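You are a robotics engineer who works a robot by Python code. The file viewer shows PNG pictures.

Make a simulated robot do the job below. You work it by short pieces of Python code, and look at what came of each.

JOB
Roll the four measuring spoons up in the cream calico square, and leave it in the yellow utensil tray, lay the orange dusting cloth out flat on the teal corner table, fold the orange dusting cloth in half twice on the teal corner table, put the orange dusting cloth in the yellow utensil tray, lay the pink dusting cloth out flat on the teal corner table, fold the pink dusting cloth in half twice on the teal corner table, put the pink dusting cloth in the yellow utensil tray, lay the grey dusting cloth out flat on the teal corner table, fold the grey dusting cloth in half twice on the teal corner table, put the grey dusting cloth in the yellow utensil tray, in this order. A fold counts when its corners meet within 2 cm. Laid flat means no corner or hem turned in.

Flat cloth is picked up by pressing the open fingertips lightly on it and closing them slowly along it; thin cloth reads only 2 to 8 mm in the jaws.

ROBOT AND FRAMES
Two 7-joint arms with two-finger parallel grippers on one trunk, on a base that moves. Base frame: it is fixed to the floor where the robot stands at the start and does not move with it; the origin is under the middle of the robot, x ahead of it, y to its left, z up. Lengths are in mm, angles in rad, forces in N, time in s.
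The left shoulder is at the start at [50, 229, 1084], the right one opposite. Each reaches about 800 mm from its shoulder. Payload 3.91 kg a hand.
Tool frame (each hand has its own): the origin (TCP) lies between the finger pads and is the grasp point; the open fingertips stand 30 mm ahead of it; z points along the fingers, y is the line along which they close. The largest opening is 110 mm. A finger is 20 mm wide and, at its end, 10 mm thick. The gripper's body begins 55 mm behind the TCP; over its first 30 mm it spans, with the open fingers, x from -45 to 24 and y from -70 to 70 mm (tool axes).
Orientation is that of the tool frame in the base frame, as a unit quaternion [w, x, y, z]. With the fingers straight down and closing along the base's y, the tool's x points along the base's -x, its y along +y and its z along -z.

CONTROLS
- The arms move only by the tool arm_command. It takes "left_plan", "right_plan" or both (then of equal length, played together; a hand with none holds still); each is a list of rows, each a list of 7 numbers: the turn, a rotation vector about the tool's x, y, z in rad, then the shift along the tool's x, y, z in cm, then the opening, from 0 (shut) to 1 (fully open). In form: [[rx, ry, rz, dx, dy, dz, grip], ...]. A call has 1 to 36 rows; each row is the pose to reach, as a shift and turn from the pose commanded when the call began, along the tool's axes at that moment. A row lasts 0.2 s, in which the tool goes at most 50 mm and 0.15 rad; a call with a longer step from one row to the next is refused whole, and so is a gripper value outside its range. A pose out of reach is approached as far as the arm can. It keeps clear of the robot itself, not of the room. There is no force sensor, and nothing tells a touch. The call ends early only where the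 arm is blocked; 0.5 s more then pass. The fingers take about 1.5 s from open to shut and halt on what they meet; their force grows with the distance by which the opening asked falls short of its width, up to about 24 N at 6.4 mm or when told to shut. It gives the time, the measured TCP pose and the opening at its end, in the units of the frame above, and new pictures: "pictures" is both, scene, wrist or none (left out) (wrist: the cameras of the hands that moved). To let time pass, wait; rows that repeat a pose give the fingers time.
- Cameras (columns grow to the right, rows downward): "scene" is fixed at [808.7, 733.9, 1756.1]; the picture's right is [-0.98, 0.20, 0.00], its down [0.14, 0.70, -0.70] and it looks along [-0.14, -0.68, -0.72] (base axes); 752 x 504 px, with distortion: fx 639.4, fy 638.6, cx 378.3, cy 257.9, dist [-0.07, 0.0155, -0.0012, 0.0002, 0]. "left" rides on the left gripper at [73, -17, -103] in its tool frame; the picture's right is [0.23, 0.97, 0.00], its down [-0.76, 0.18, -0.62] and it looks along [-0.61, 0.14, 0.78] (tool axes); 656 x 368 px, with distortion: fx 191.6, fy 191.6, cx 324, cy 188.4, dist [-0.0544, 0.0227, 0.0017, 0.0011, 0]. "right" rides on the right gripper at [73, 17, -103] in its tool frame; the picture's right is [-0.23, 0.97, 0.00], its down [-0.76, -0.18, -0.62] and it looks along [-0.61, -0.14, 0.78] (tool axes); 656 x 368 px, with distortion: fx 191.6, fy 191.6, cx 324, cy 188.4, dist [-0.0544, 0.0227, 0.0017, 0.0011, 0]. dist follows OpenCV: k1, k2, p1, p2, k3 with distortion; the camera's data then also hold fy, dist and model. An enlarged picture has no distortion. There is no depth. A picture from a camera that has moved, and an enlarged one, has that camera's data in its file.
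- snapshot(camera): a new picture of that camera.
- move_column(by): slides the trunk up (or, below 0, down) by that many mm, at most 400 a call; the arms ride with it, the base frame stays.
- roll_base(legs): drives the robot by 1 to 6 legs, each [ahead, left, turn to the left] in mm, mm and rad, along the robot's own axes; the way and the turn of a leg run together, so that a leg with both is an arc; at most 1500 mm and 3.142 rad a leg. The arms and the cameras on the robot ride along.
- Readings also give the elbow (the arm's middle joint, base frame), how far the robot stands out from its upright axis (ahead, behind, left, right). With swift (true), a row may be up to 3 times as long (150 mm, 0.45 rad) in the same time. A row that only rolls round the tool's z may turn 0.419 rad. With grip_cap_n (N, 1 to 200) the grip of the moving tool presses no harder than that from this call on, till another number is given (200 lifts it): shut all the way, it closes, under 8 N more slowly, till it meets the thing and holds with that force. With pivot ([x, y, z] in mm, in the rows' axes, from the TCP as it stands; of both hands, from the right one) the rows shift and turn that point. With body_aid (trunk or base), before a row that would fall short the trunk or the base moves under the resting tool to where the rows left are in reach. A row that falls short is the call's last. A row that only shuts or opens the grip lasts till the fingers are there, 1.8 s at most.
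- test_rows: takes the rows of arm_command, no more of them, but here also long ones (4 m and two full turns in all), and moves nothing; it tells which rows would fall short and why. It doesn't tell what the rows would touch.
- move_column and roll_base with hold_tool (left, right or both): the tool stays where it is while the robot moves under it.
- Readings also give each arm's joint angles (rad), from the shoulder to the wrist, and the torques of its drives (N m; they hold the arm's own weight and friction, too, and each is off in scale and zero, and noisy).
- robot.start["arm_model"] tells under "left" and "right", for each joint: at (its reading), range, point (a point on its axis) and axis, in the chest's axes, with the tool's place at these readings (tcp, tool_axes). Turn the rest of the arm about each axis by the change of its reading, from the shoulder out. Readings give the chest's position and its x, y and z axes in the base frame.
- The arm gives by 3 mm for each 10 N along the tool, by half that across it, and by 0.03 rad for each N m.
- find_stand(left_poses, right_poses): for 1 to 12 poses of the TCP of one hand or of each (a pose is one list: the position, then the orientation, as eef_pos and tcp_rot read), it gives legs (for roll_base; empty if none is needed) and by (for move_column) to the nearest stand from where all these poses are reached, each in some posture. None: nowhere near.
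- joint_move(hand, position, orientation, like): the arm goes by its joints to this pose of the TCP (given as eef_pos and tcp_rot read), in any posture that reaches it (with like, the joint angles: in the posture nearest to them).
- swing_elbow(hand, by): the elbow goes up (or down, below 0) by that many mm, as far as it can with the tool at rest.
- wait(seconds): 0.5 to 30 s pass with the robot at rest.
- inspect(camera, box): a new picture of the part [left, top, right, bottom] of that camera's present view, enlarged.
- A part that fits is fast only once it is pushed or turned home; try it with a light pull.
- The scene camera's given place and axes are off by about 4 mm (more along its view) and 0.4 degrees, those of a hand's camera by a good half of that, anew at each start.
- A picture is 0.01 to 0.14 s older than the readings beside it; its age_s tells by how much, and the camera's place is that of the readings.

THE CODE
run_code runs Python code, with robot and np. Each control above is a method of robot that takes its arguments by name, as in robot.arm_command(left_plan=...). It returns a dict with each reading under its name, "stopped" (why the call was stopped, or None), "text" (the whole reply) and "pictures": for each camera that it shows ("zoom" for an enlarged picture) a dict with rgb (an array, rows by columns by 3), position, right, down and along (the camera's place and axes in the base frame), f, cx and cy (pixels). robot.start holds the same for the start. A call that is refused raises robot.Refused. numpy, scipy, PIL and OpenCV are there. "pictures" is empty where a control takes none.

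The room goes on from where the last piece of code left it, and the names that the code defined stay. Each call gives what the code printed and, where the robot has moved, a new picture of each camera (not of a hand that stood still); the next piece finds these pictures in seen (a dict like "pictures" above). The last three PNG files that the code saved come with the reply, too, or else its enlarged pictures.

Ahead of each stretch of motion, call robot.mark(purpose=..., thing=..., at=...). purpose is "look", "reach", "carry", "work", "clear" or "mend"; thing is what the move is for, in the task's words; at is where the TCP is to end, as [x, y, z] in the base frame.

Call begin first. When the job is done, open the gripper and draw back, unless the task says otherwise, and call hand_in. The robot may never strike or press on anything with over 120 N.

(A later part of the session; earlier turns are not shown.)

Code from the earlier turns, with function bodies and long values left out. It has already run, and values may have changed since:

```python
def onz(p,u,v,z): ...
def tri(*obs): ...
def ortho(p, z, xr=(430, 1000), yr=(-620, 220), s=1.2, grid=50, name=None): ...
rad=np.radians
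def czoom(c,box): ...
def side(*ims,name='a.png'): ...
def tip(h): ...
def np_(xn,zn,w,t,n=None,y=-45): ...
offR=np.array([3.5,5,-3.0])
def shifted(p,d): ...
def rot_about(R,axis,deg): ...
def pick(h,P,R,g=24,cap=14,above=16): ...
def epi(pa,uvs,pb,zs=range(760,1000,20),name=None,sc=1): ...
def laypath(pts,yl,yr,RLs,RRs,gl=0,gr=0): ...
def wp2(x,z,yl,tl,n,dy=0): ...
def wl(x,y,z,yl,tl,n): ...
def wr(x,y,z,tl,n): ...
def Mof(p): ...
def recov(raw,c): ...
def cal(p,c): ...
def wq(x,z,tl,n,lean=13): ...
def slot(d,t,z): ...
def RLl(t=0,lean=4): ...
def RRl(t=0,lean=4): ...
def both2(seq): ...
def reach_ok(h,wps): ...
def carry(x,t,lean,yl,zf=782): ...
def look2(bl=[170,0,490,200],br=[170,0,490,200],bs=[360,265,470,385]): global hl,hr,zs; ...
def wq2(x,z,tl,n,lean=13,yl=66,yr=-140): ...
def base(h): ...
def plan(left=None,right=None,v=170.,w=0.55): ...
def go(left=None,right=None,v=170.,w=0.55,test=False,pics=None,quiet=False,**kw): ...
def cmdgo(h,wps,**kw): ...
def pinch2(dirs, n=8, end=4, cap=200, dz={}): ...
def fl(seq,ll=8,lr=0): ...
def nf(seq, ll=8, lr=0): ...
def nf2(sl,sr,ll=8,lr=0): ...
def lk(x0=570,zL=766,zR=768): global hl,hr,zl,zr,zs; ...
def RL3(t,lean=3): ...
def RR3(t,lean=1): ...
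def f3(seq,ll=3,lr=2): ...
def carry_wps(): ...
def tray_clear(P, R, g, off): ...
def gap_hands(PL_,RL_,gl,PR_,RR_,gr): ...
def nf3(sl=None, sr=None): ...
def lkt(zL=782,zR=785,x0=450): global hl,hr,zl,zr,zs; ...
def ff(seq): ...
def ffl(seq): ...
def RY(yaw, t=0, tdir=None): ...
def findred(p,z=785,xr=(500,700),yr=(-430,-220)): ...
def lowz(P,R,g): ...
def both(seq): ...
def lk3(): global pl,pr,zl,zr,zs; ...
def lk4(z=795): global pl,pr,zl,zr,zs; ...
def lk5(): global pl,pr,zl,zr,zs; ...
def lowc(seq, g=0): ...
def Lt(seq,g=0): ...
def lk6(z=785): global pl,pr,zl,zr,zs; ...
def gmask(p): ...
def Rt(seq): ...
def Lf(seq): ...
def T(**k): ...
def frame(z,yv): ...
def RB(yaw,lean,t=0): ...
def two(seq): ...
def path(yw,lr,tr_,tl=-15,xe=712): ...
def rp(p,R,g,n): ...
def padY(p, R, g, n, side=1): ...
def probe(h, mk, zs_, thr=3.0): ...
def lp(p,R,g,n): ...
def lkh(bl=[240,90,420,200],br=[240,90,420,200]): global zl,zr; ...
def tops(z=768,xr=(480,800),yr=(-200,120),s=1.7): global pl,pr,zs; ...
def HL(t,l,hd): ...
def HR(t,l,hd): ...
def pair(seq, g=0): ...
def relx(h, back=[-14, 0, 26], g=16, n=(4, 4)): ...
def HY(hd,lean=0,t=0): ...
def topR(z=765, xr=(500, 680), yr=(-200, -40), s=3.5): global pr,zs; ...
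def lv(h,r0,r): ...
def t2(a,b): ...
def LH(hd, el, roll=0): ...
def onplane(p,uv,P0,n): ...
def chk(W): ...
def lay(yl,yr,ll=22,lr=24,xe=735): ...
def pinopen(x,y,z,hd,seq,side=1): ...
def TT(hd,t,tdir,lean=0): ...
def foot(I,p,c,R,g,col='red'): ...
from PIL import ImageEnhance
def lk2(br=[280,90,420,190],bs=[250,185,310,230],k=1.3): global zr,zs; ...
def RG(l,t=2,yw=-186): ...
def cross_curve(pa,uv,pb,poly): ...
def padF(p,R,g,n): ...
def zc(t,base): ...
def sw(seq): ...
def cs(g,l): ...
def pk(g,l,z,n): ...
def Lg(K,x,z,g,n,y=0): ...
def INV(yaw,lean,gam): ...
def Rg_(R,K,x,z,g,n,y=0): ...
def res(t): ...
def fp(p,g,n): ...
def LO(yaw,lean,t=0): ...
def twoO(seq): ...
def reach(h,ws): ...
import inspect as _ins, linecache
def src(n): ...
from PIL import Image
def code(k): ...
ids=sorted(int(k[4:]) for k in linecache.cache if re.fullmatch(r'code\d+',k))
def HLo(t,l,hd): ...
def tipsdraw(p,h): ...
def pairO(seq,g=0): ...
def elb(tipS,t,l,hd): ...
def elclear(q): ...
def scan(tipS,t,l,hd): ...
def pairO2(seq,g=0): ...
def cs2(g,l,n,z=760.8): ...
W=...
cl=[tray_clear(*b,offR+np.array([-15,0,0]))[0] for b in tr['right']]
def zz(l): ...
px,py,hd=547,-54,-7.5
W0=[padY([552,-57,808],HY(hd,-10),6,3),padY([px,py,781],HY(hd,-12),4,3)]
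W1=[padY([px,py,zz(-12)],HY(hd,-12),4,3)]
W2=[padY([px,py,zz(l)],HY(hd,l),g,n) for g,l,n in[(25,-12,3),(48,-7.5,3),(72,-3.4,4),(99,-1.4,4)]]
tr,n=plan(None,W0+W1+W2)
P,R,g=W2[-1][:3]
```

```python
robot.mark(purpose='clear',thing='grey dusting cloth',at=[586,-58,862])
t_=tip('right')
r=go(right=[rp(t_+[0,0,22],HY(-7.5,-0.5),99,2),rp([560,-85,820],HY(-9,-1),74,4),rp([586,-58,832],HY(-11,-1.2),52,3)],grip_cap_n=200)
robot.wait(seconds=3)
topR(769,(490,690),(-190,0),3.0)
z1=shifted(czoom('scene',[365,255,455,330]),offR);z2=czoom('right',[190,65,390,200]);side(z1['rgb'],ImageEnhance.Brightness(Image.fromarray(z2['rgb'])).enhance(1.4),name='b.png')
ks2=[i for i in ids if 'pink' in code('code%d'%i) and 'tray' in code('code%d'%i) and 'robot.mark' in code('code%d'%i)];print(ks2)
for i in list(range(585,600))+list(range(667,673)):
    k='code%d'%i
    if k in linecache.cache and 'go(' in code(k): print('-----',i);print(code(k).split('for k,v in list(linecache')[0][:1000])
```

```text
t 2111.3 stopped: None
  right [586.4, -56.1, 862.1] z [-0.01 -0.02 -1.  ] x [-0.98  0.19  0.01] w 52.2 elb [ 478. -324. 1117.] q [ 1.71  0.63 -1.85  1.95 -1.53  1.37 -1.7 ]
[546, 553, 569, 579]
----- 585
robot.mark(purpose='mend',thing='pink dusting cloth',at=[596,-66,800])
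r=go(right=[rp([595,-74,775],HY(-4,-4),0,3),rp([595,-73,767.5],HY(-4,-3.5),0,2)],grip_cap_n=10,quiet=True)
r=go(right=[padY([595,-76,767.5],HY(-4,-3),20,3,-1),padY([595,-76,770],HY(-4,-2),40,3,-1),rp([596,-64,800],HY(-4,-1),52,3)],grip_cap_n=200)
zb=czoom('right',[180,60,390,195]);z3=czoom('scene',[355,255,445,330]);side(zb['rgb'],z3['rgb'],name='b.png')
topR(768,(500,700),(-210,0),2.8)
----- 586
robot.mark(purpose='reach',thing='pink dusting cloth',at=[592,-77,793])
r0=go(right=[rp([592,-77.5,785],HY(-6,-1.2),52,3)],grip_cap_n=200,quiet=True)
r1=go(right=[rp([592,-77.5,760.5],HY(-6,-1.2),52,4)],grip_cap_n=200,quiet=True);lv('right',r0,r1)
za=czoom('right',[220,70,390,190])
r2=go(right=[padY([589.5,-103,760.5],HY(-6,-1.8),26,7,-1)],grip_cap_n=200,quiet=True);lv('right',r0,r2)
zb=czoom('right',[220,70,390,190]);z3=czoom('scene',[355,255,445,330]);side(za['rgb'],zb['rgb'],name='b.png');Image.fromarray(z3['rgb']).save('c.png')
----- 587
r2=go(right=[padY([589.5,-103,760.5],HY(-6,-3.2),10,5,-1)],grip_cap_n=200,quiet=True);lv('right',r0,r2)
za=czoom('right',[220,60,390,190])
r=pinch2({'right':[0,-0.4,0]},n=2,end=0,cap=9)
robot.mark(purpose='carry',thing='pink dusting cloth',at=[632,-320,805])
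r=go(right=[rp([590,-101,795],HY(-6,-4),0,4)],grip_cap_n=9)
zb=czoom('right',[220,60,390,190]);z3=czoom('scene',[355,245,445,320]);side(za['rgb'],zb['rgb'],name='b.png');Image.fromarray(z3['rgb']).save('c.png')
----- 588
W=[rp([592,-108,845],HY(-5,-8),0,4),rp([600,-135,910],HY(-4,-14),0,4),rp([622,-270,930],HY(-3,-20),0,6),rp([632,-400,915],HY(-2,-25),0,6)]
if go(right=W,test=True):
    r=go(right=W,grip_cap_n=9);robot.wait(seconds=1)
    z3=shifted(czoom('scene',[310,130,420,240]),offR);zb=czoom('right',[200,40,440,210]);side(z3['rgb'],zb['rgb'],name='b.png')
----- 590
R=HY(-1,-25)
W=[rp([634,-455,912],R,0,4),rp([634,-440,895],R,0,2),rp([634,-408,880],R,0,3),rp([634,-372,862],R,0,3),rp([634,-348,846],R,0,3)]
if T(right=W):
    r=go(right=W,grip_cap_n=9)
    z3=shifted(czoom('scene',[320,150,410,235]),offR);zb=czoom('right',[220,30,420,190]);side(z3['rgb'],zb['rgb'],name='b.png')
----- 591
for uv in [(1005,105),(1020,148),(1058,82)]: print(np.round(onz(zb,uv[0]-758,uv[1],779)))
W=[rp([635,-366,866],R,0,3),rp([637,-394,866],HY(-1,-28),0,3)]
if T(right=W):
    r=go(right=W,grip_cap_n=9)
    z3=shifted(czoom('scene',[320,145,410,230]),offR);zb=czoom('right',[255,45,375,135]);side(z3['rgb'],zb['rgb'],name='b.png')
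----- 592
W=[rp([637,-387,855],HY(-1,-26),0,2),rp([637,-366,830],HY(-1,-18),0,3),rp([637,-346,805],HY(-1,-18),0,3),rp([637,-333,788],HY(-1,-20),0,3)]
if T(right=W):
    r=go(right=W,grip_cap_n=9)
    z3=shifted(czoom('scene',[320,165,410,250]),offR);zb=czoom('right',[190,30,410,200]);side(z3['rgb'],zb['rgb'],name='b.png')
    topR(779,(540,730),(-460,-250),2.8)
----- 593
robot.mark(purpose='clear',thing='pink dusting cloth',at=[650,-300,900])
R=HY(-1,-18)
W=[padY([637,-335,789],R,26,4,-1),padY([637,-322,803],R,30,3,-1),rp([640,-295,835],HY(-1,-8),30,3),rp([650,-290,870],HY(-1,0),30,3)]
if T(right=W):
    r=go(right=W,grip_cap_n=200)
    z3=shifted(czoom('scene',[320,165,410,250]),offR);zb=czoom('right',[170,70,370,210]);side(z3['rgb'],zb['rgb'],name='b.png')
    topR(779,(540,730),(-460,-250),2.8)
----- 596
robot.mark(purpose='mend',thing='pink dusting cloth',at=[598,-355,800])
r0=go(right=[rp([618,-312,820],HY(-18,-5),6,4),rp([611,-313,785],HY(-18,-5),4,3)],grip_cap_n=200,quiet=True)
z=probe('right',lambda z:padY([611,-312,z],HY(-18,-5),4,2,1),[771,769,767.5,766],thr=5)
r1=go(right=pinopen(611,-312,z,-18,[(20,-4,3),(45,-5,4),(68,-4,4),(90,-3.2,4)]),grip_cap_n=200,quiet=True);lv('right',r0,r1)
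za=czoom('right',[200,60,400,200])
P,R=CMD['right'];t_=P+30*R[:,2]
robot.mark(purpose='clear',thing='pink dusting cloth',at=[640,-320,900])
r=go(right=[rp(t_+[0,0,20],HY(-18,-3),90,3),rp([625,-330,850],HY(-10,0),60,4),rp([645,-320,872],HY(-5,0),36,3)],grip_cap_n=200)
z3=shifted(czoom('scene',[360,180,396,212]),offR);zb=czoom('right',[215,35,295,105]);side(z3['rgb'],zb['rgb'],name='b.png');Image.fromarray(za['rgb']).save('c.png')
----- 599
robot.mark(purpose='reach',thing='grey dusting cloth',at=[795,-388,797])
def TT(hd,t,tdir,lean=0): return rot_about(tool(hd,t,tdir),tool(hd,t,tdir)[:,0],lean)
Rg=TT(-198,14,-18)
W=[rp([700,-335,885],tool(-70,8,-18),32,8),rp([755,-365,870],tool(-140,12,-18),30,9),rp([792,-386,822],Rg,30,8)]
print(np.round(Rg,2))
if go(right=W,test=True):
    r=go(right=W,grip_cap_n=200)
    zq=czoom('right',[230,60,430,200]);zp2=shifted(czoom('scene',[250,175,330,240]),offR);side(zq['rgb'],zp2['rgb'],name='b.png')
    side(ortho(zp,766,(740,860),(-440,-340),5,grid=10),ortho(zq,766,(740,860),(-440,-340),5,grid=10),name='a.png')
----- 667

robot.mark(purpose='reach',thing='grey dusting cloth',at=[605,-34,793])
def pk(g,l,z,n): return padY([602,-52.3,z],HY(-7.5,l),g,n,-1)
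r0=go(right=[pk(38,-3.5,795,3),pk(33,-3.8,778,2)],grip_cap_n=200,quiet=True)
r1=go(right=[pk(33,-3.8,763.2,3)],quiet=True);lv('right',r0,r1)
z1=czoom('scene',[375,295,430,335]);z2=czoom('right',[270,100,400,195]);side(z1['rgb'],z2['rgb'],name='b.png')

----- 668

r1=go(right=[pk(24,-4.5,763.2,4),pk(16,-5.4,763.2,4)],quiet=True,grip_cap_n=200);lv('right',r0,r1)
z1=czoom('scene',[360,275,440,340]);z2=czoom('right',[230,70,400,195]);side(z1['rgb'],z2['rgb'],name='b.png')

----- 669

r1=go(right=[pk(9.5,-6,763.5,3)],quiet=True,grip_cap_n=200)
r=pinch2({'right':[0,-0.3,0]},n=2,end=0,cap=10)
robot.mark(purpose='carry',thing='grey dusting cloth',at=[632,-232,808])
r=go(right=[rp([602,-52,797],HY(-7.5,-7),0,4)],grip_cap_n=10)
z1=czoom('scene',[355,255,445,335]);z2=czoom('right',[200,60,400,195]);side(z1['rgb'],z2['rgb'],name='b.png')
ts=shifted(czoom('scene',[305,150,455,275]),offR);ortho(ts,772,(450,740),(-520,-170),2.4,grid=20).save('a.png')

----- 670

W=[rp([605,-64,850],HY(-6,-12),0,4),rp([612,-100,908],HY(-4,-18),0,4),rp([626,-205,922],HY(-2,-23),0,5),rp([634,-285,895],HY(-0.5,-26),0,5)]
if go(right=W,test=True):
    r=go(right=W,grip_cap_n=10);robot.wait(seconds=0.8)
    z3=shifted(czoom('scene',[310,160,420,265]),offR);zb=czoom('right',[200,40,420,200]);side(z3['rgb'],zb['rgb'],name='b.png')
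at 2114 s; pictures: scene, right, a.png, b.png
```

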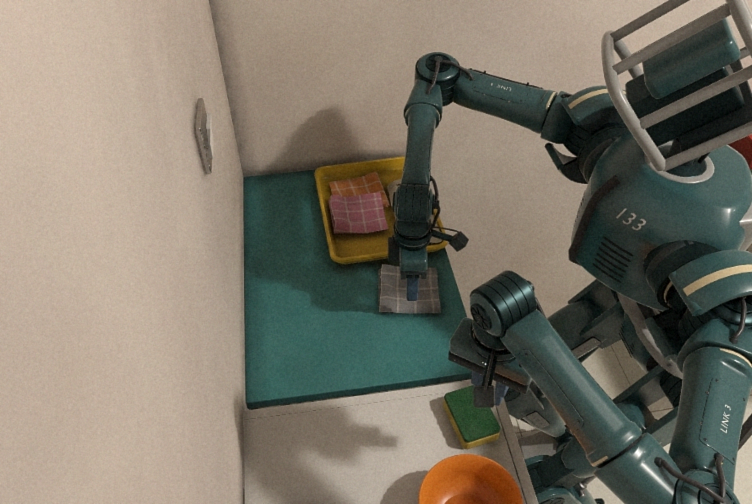

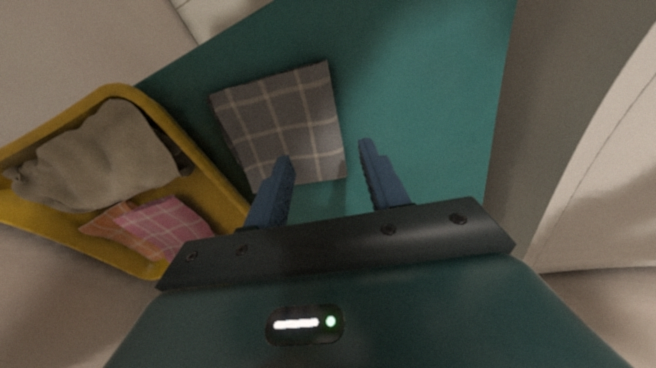

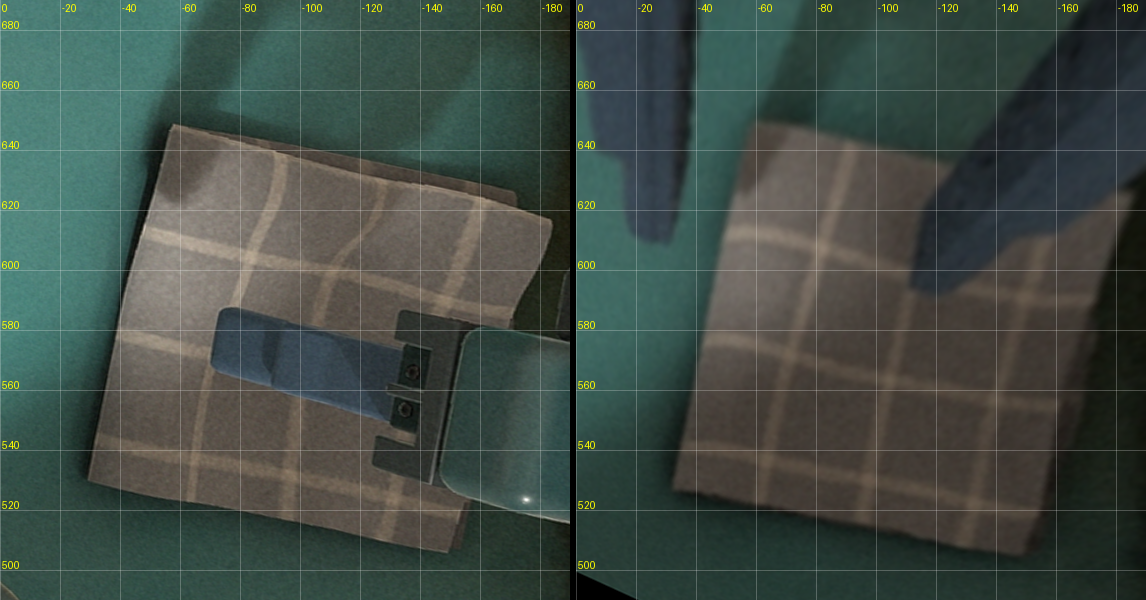

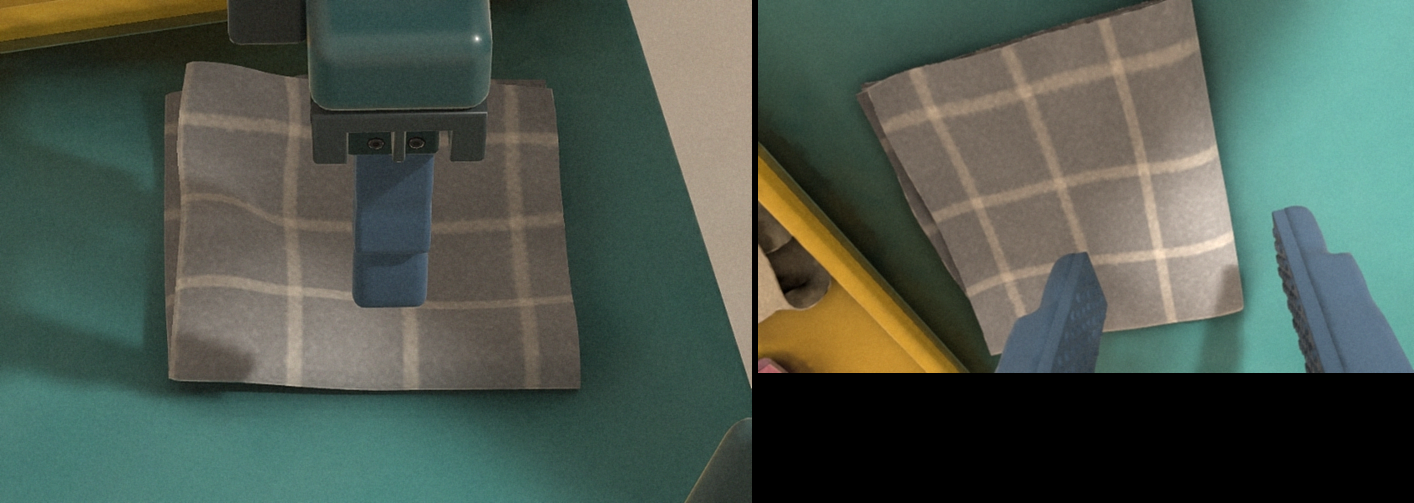

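```python
robot.mark(purpose='reach',thing='grey dusting cloth',at=[585,-61,796])
def pk2(g,l,z,n): return padY([578,-88.5,z],HY(-12,l),g,n,-1)
r0=go(right=[pk2(52,-3.5,803,3),pk2(52,-4.4,783,2)],grip_cap_n=200,quiet=True)
r1=go(right=[pk2(52,-4.4,764.3,4)],quiet=True);lv('right',r0,r1)
z1=czoom('scene',[375,285,440,335]);z2=czoom('right',[250,90,400,195]);side(z1['rgb'],z2['rgb'],name='b.png')
```

```text
lean -4.15 centre z 766.08  +y finger 763.99  -y finger 768.17  F 8.7
at 2117 s; pictures: scene, right, b.png
```

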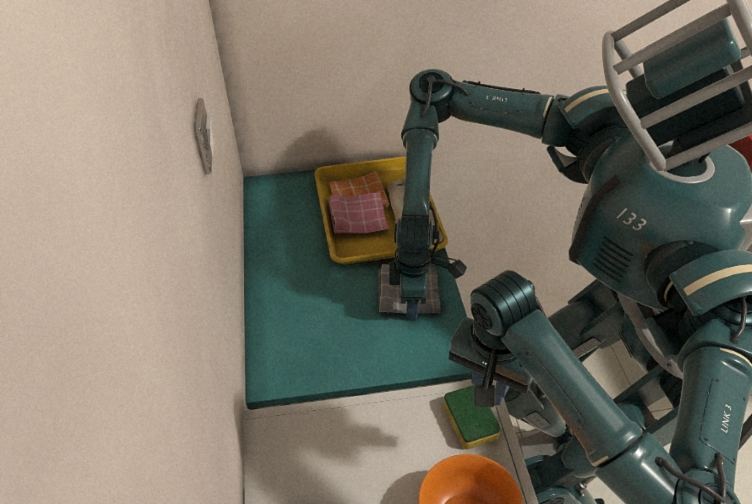

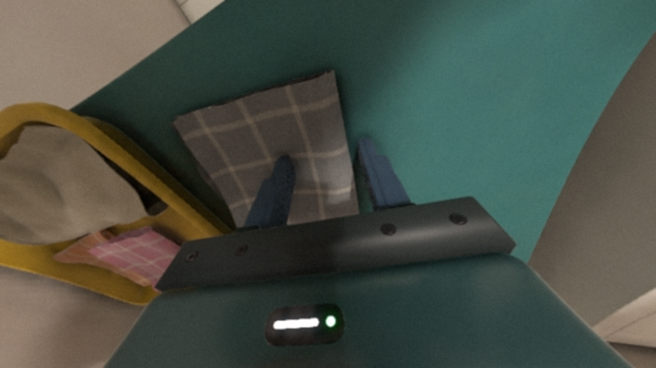

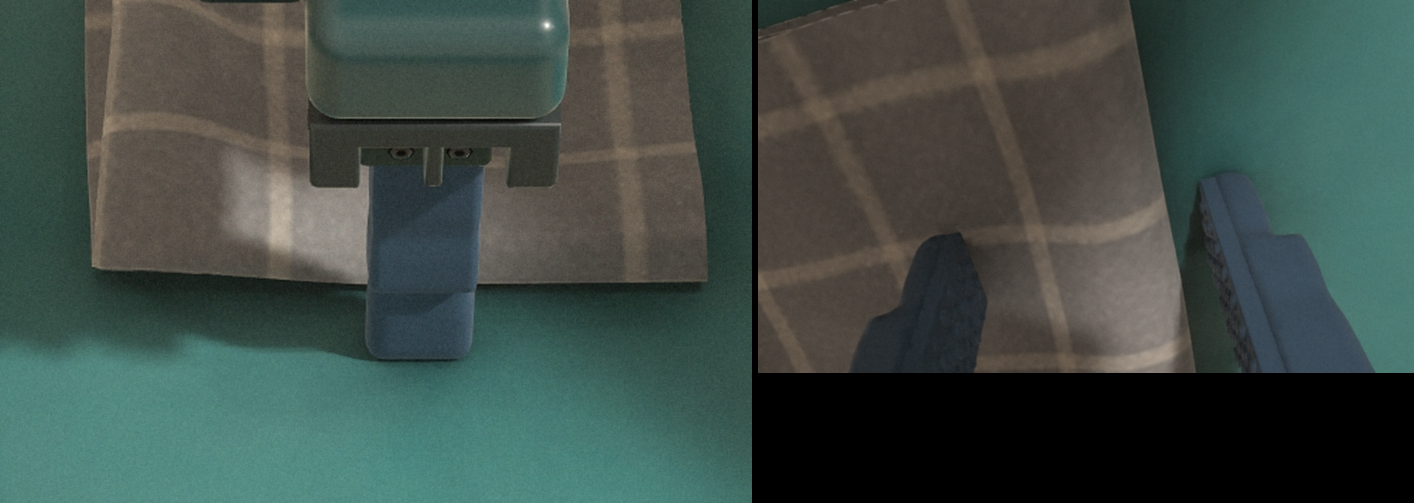

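```python
r1=go(right=[pk2(48,-3.4,762.8,3),pk2(37,-3.8,762.8,3),pk2(26,-4.5,762.8,4)],quiet=True,grip_cap_n=200);lv('right',r0,r1)
z1=czoom('scene',[365,265,450,330]);z2=czoom('right',[220,55,400,195]);side(z1['rgb'],ImageEnhance.Brightness(Image.fromarray(z2['rgb'])).enhance(1.4),name='b.png')
```

```text
lean -4.26 centre z 765.38  +y finger 764.24  -y finger 766.53  F 9.2
at 2119 s; pictures: scene, right, b.png
```

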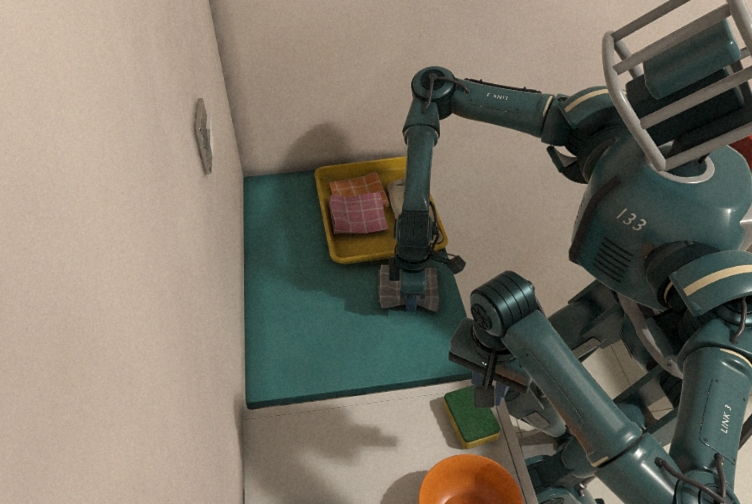

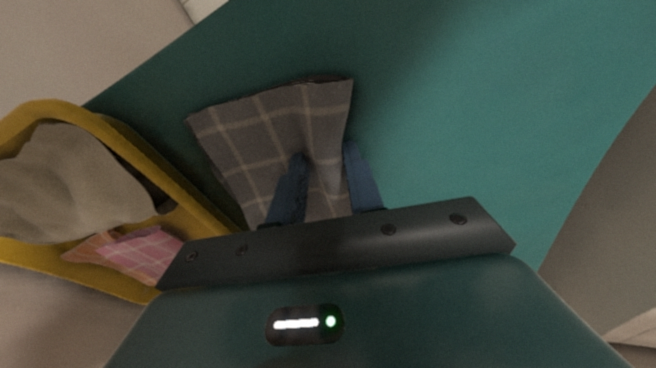

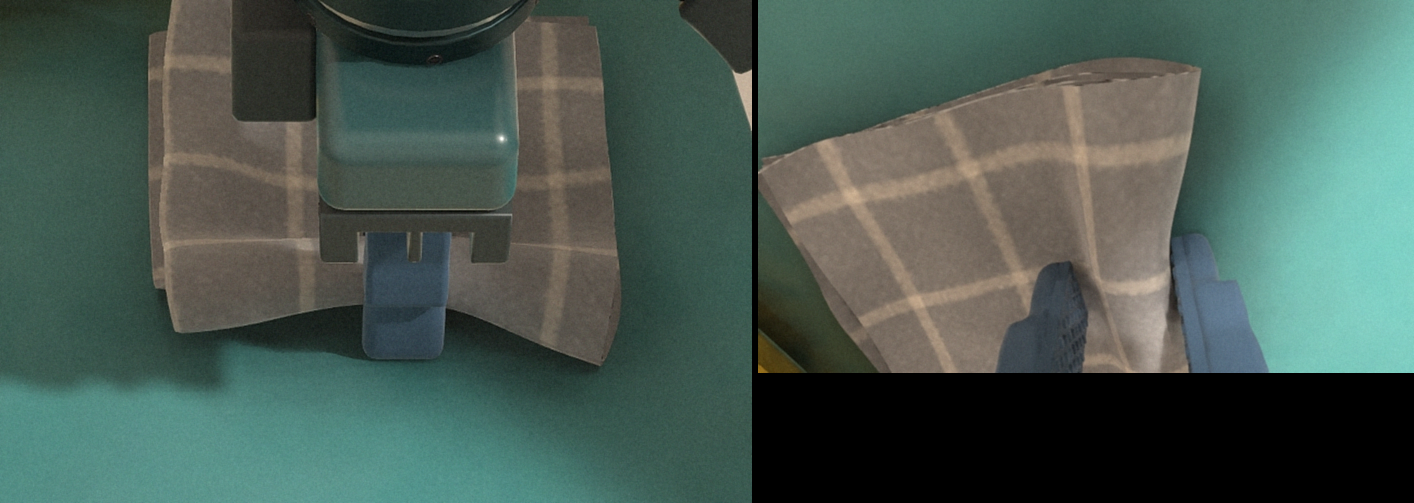

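```python
r1=go(right=[pk2(11,-5,762.8,5)],quiet=True,grip_cap_n=200);lv('right',r0,r1)
r=pinch2({'right':[0,-0.3,0]},n=2,end=0,cap=10)
robot.mark(purpose='carry',thing='grey dusting cloth',at=[634,-262,812])
r=go(right=[rp([578,-86,800],HY(-12,-6),0,4)],grip_cap_n=10)
z1=czoom('scene',[365,255,455,335]);z2=czoom('right',[215,55,400,195]);side(z1['rgb'],ImageEnhance.Brightness(Image.fromarray(z2['rgb'])).enhance(1.4),name='b.png')
ts=shifted(czoom('scene',[305,150,455,275]),offR);ortho(ts,772,(450,740),(-520,-170),2.4,grid=20).save('a.png')
```

```text
lean -4.96 centre z 765.61  +y finger 764.75  -y finger 766.48  F 10.6
t 2121.3 stopped: None
  right [580.1, -81.2, 795.4] z [-0.02 -0.08 -1.  ] x [-0.98  0.21 -0.  ] w 14.0 elb [ 478. -326. 1090.] q [ 1.62  0.64 -1.96  1.93 -1.67  1.3  -1.68]
t 2122.6 stopped: None
  right [578.8, -82.1, 829.8] z [-0.02 -0.1  -0.99] x [-0.98  0.21  0.  ] w 12.7 elb [ 475. -329. 1107.] q [ 1.68  0.65 -1.92  1.96 -1.61  1.38 -1.68]
at 2123 s; pictures: scene, right, b.png, a.png
```

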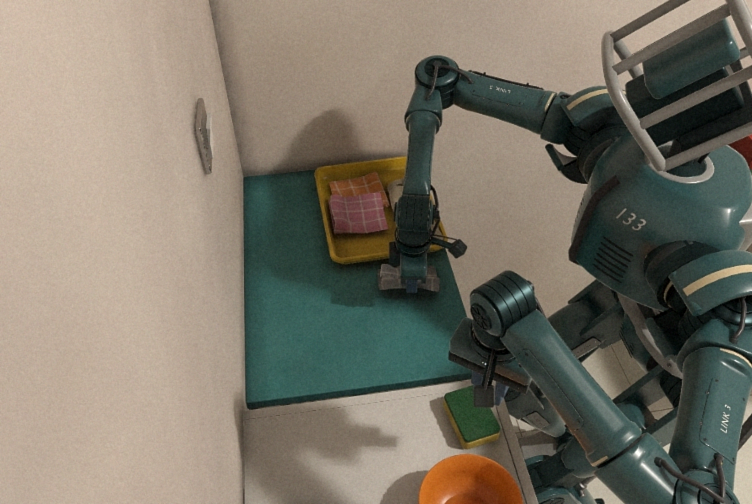

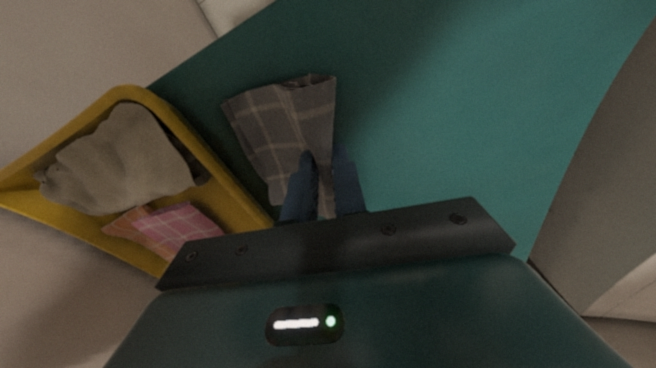

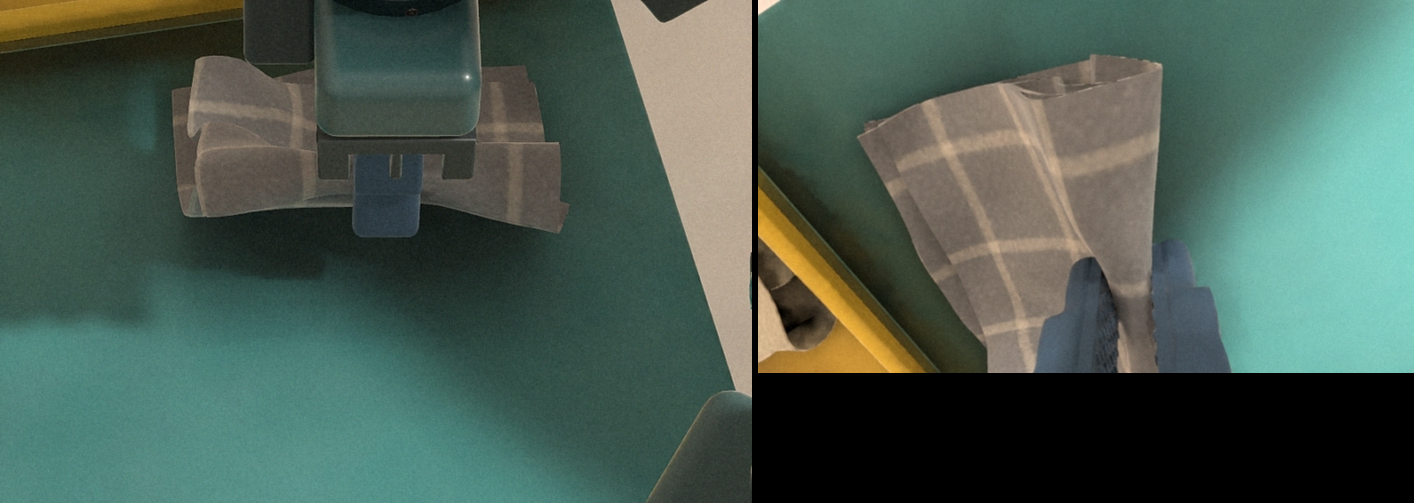

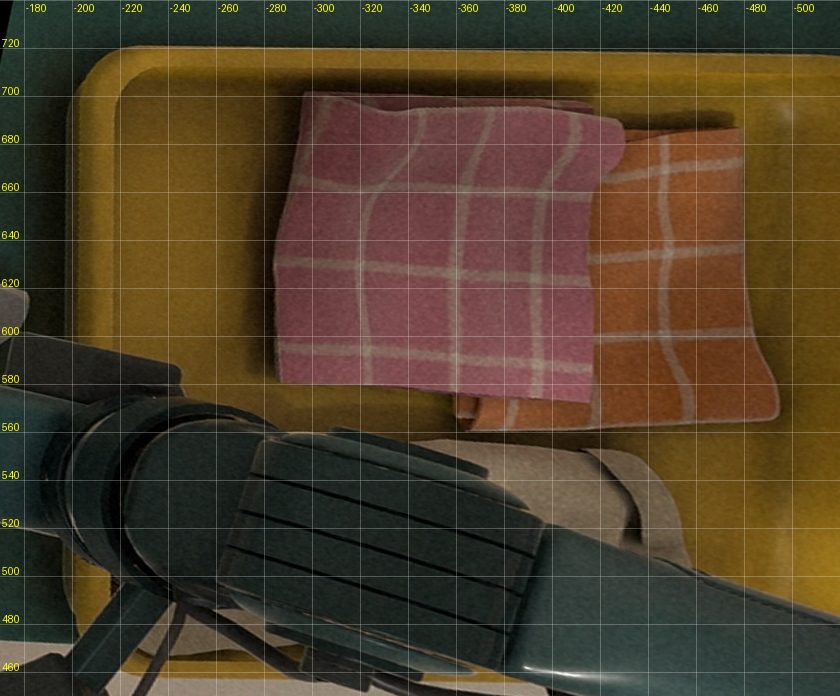

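```python
W=[rp([582,-96,845],HY(-10,-10),0,4),rp([592,-112,892],HY(-7,-15),0,4)]
if T(right=W):
    r=go(right=W,grip_cap_n=10);r=robot.wait(seconds=1.0);print(r['right_width'])
    z3=shifted(czoom('scene',[350,215,460,310]),offR);zb=czoom('right',[215,50,410,195]);side(z3['rgb'],ImageEnhance.Brightness(Image.fromarray(zb['rgb'])).enhance(1.4),name='b.png')
    zl=czoom('left',[370,170,480,245]);Image.fromarray(zl['rgb']).save('c.png')
```

```text
t 2124.5 stopped: None
  right [593.2, -103.7, 921.2] z [-0.04 -0.25 -0.97] x [-0.99  0.12  0.01] w 12.7 elb [ 471. -322. 1158.] q [ 1.87  0.62 -1.87  1.91 -1.44  1.63 -1.83]
12.7
at 2126 s; pictures: scene, right, b.png, c.png
```

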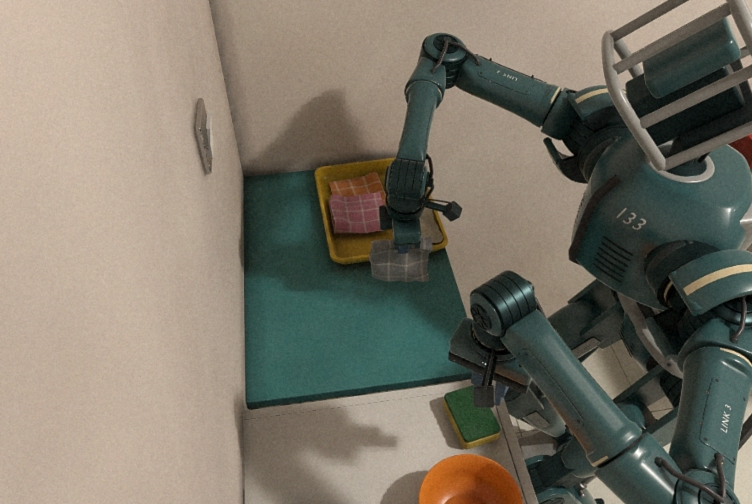

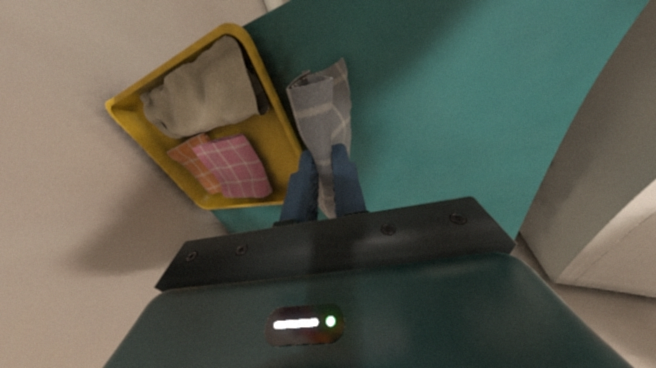

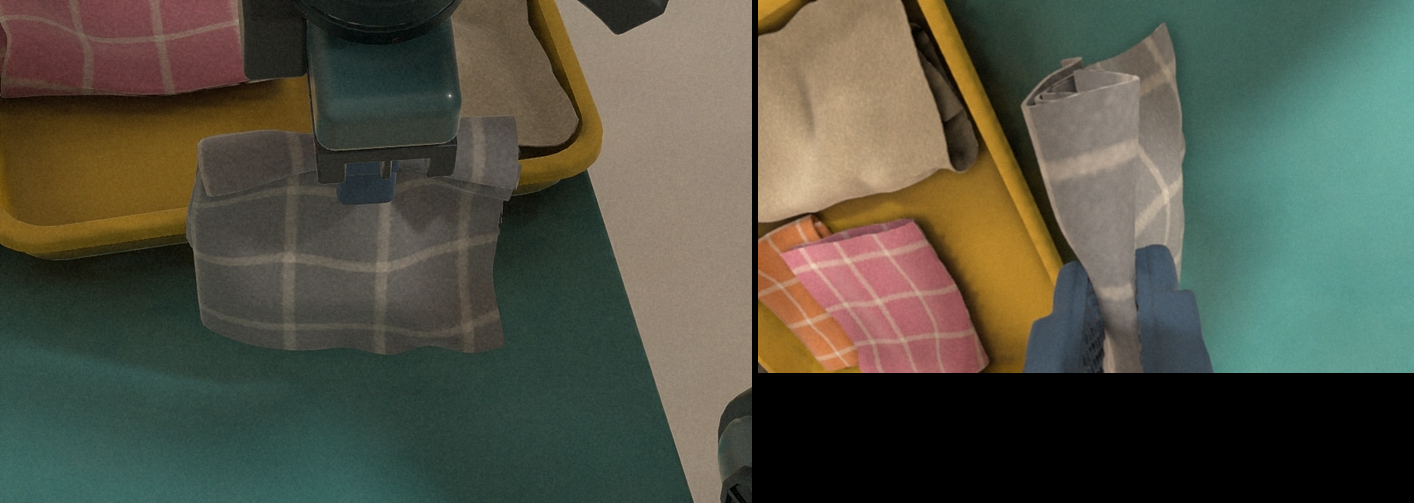

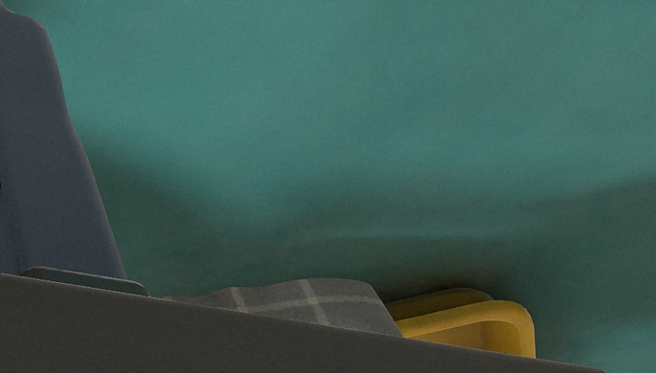

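```python
print('tip',np.round(tip('right')))
print('bottom pair near corner',tri((z3,502,348),(zb,405,24)))
print('fold near end',tri((z3,514,198),(zb,380,78)))
z4=czoom('right',[275,52,360,110]);z5=shifted(czoom('scene',[362,232,440,290]),offR)
side(ImageEnhance.Brightness(Image.fromarray(z4['rgb'])).enhance(1.4),ImageEnhance.Brightness(Image.fromarray(z5['rgb'])).enhance(1.4),name='b.png')
for z in (790,810,830,850): print(z,np.round(onz(zb,320,59,z)),np.round(onz(z3,204,323,z)),np.round(onz(z3,190,240,z)))
```

```text
tip [ 592. -111.  892.]
bottom pair near corner (array([ 535.47345924, -100.76039027,  787.91809793]), [0.5, 0.5])
fold near end (array([539.39490236, -90.31350501, 881.37587979]), [0.1, 0.1])
790 [ 535. -139.  790.] [ 646. -136.  790.] [ 643. -181.  790.]
810 [ 534. -131.  810.] [ 650. -117.  810.] [ 647. -162.  810.]
830 [ 533. -124.  830.] [653. -99. 830.] [ 650. -143.  830.]
850 [ 532. -116.  850.] [657. -81. 850.] [ 654. -123.  850.]
at 2126 s; pictures: b.png
```

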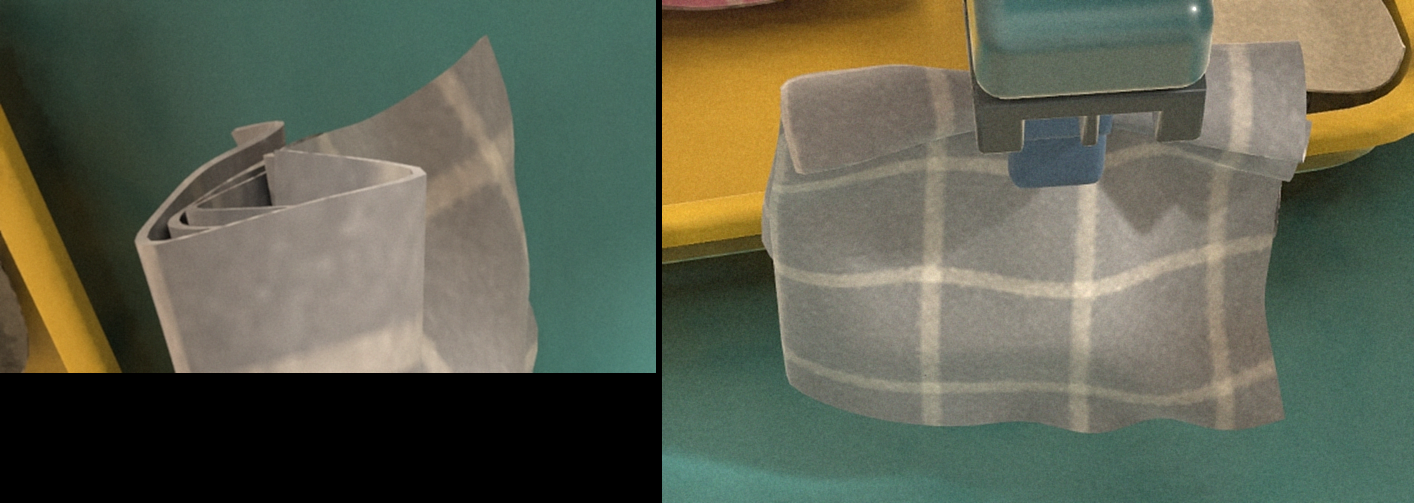

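```python
R=HY(-1,-25)
W=[rp([599,-135,922],HY(-6,-18),0,3),rp([622,-255,928],HY(-3,-22),0,6),rp([635,-376,915],R,0,6),rp([635,-366,895],R,0,2),rp([635,-337,880],R,0,3),rp([635,-308,868],R,0,3)]
if go(right=W,test=True):
    r=go(right=W,grip_cap_n=10);r=robot.wait(seconds=0.5);print(r['right_width'])
    z3=shifted(czoom('scene',[320,165,410,250]),offR);zb=czoom('right',[235,40,395,160]);side(z3['rgb'],ImageEnhance.Brightness(Image.fromarray(zb['rgb'])).enhance(1.3),name='b.png')
```

```text
right rows 23 min tip z 864 body z 915 max x 682 y -404..-4
every row is in reach
t 2130.7 stopped: None
  right [635.0, -294.7, 894.6] z [-0.01 -0.42 -0.91] x [-1.    0.02  0.  ] w 12.7 elb [ 406. -393. 1139.] q [ 1.89  0.94 -2.06  1.77 -1.74  1.62 -2.37]
12.7
at 2131 s; pictures: scene, right, b.png
```

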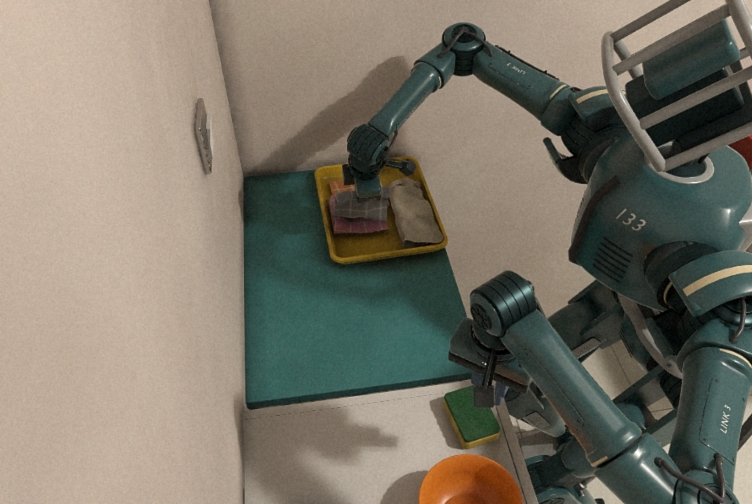

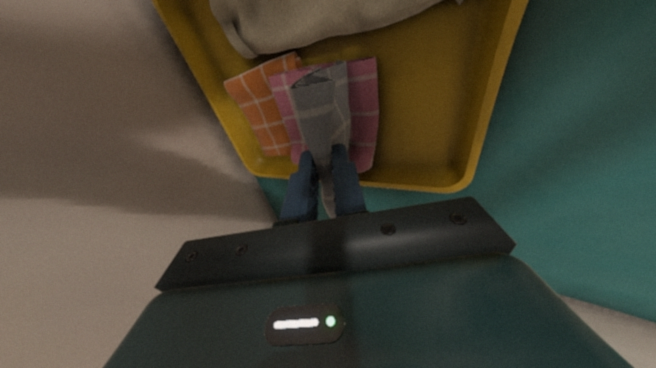

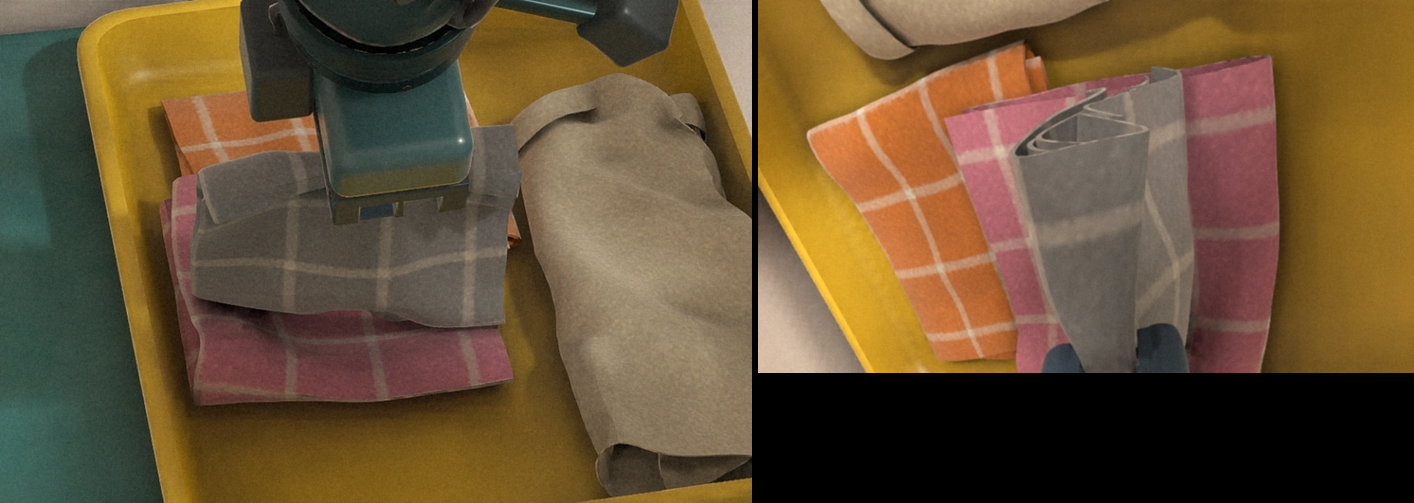

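```python
print('bend',tri((z3,503,323),(zb,424,70)),'corner',np.round(onz(zb,394,68,777)))
print('far bottom',[np.round(onz(z3,197,295,z)) for z in(780,790,800)])
z4=czoom('right',[285,52,355,95]);ImageEnhance.Brightness(Image.fromarray(z4['rgb'])).enhance(1.4).save('c.png')
for z in (790,800,810,820): print(z,np.round(onz(zb,347,92,z)))
```

```text
bend (array([ 579.42283709, -311.78232694,  777.4891131 ]), [0.4, 0.4]) corner [ 577. -322.  777.]
far bottom [array([ 692., -349.,  780.]), array([ 693., -338.,  790.]), array([ 694., -326.,  800.])]
790 [ 579. -334.  790.]
800 [ 578. -329.  800.]
810 [ 577. -324.  810.]
820 [ 576. -318.  820.]
at 2131 s; pictures: c.png
```

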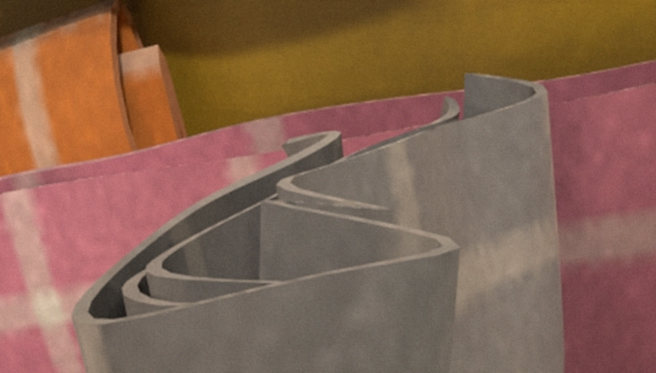

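```python
W=[rp([635,-303,848],HY(-2,-24),0,3),rp([635,-293,827],HY(-3,-20),0,3),rp([635,-277,804],HY(-3,-18),0,3),rp([635,-263,786],HY(-3,-18),0,3)]
tr,n=plan(None,W);print(min((tray_clear(*b,offR+np.array([-15,0,0])) for b in tr['right']),key=lambda q:q[0]))
if T(right=W):
    r=go(right=W,grip_cap_n=10)
    z3=shifted(czoom('scene',[320,180,410,265]),offR);zb=czoom('right',[190,30,410,200]);side(z3['rgb'],ImageEnhance.Brightness(Image.fromarray(zb['rgb'])).enhance(1.3),name='b.png')
    topR(779,(540,730),(-400,-190),2.8)
```

```text
(15.9, array([ 657., -259.,  786.]))
t 2133.9 stopped: None
  right [635.6, -252.8, 814.1] z [-0.02 -0.31 -0.95] x [-1.    0.05 -0.  ] w 12.7 elb [ 429. -380. 1105.] q [ 1.71  0.87 -2.04  1.73 -1.74  1.44 -2.24]
at 2134 s; pictures: scene, right, b.png, a.png
```

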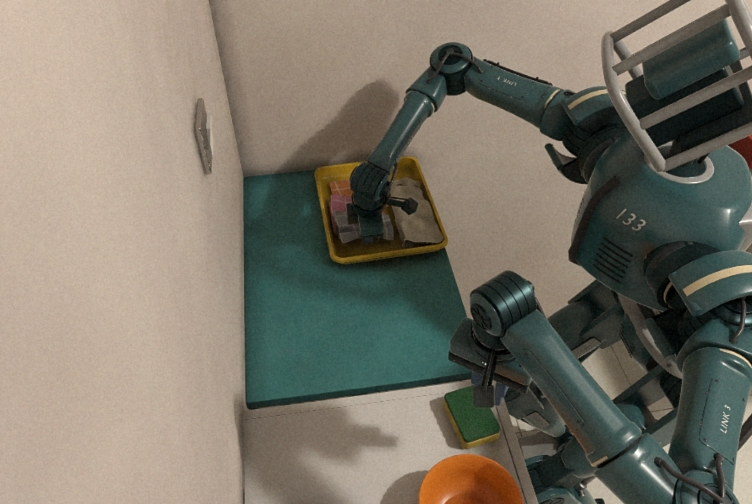

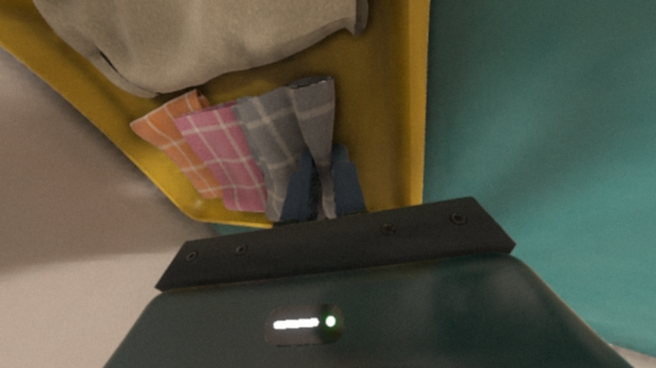

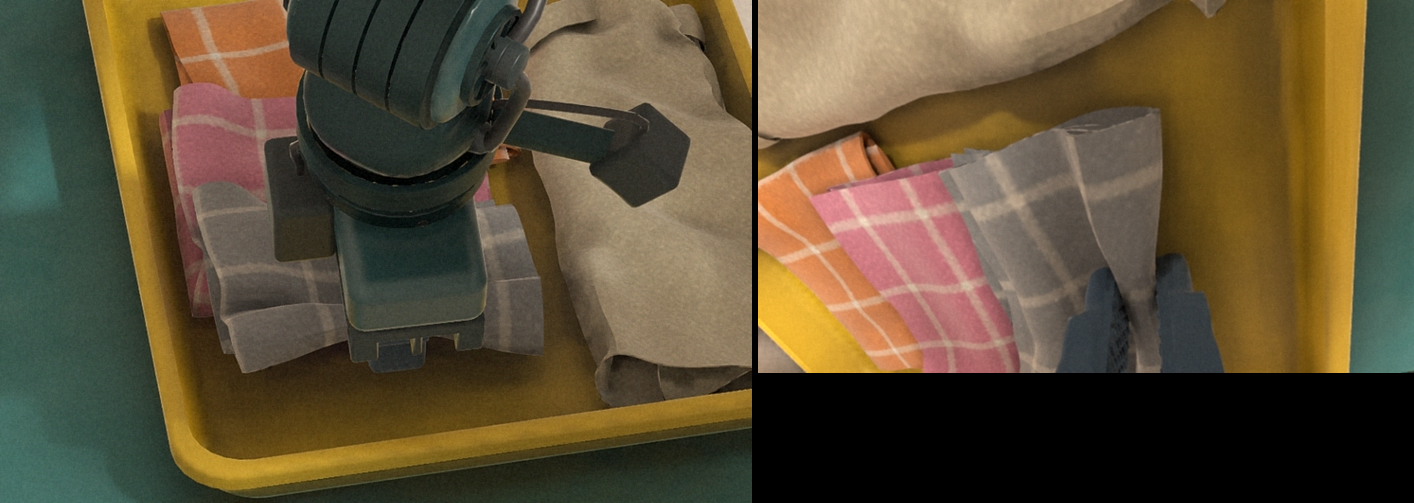

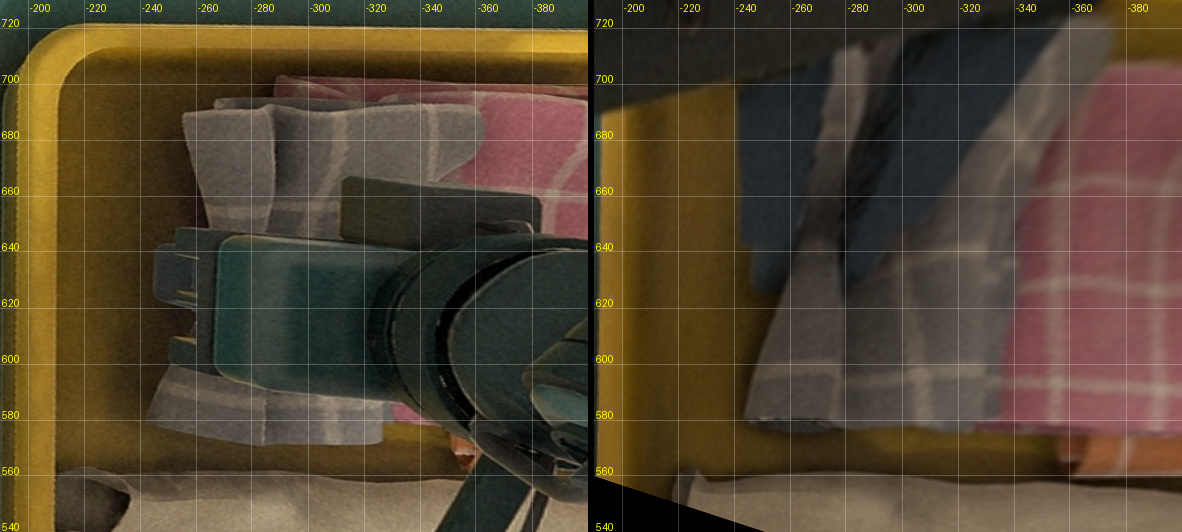

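```python
R=HY(-3,-15)
W=[padY([635,-269,787],R,30,4,-1),padY([635,-258,801],HY(-3,-12),30,3,-1),rp([638,-232,832],HY(-3,-6),30,3),rp([648,-245,868],HY(-3,0),34,3)]
tr,n=plan(None,W);cl=[tray_clear(*b,offR+np.array([-15,0,0]))[0] for b in tr['right']];print(cl)
if T(right=W) and min(cl)>3:
    robot.mark(purpose='clear',thing='grey dusting cloth',at=[648,-245,898])
    r=go(right=W,grip_cap_n=200);robot.wait(seconds=1.5)
    z3=shifted(czoom('scene',[320,180,410,265]),offR);zb=czoom('right',[190,50,390,200]);side(z3['rgb'],ImageEnhance.Brightness(Image.fromarray(zb['rgb'])).enhance(1.3),name='b.png')
    topR(779,(540,730),(-400,-190),2.8)
```

```text
[14.3, 12.4, 10.8, 9.6, 12.3, 18.3, 25.7, 32.8, 37.7, 46.2, 64.3, 89.2, 101.0]
t 2136.9 stopped: None
  right [647.8, -245.0, 898.2] z [-0.  0. -1.] x [-1.    0.06  0.  ] w 34.7 elb [ 395. -403. 1123.] q [ 1.81  1.   -1.88  1.69 -1.45  1.45 -2.46]
at 2138 s; pictures: scene, right, b.png, a.png
```

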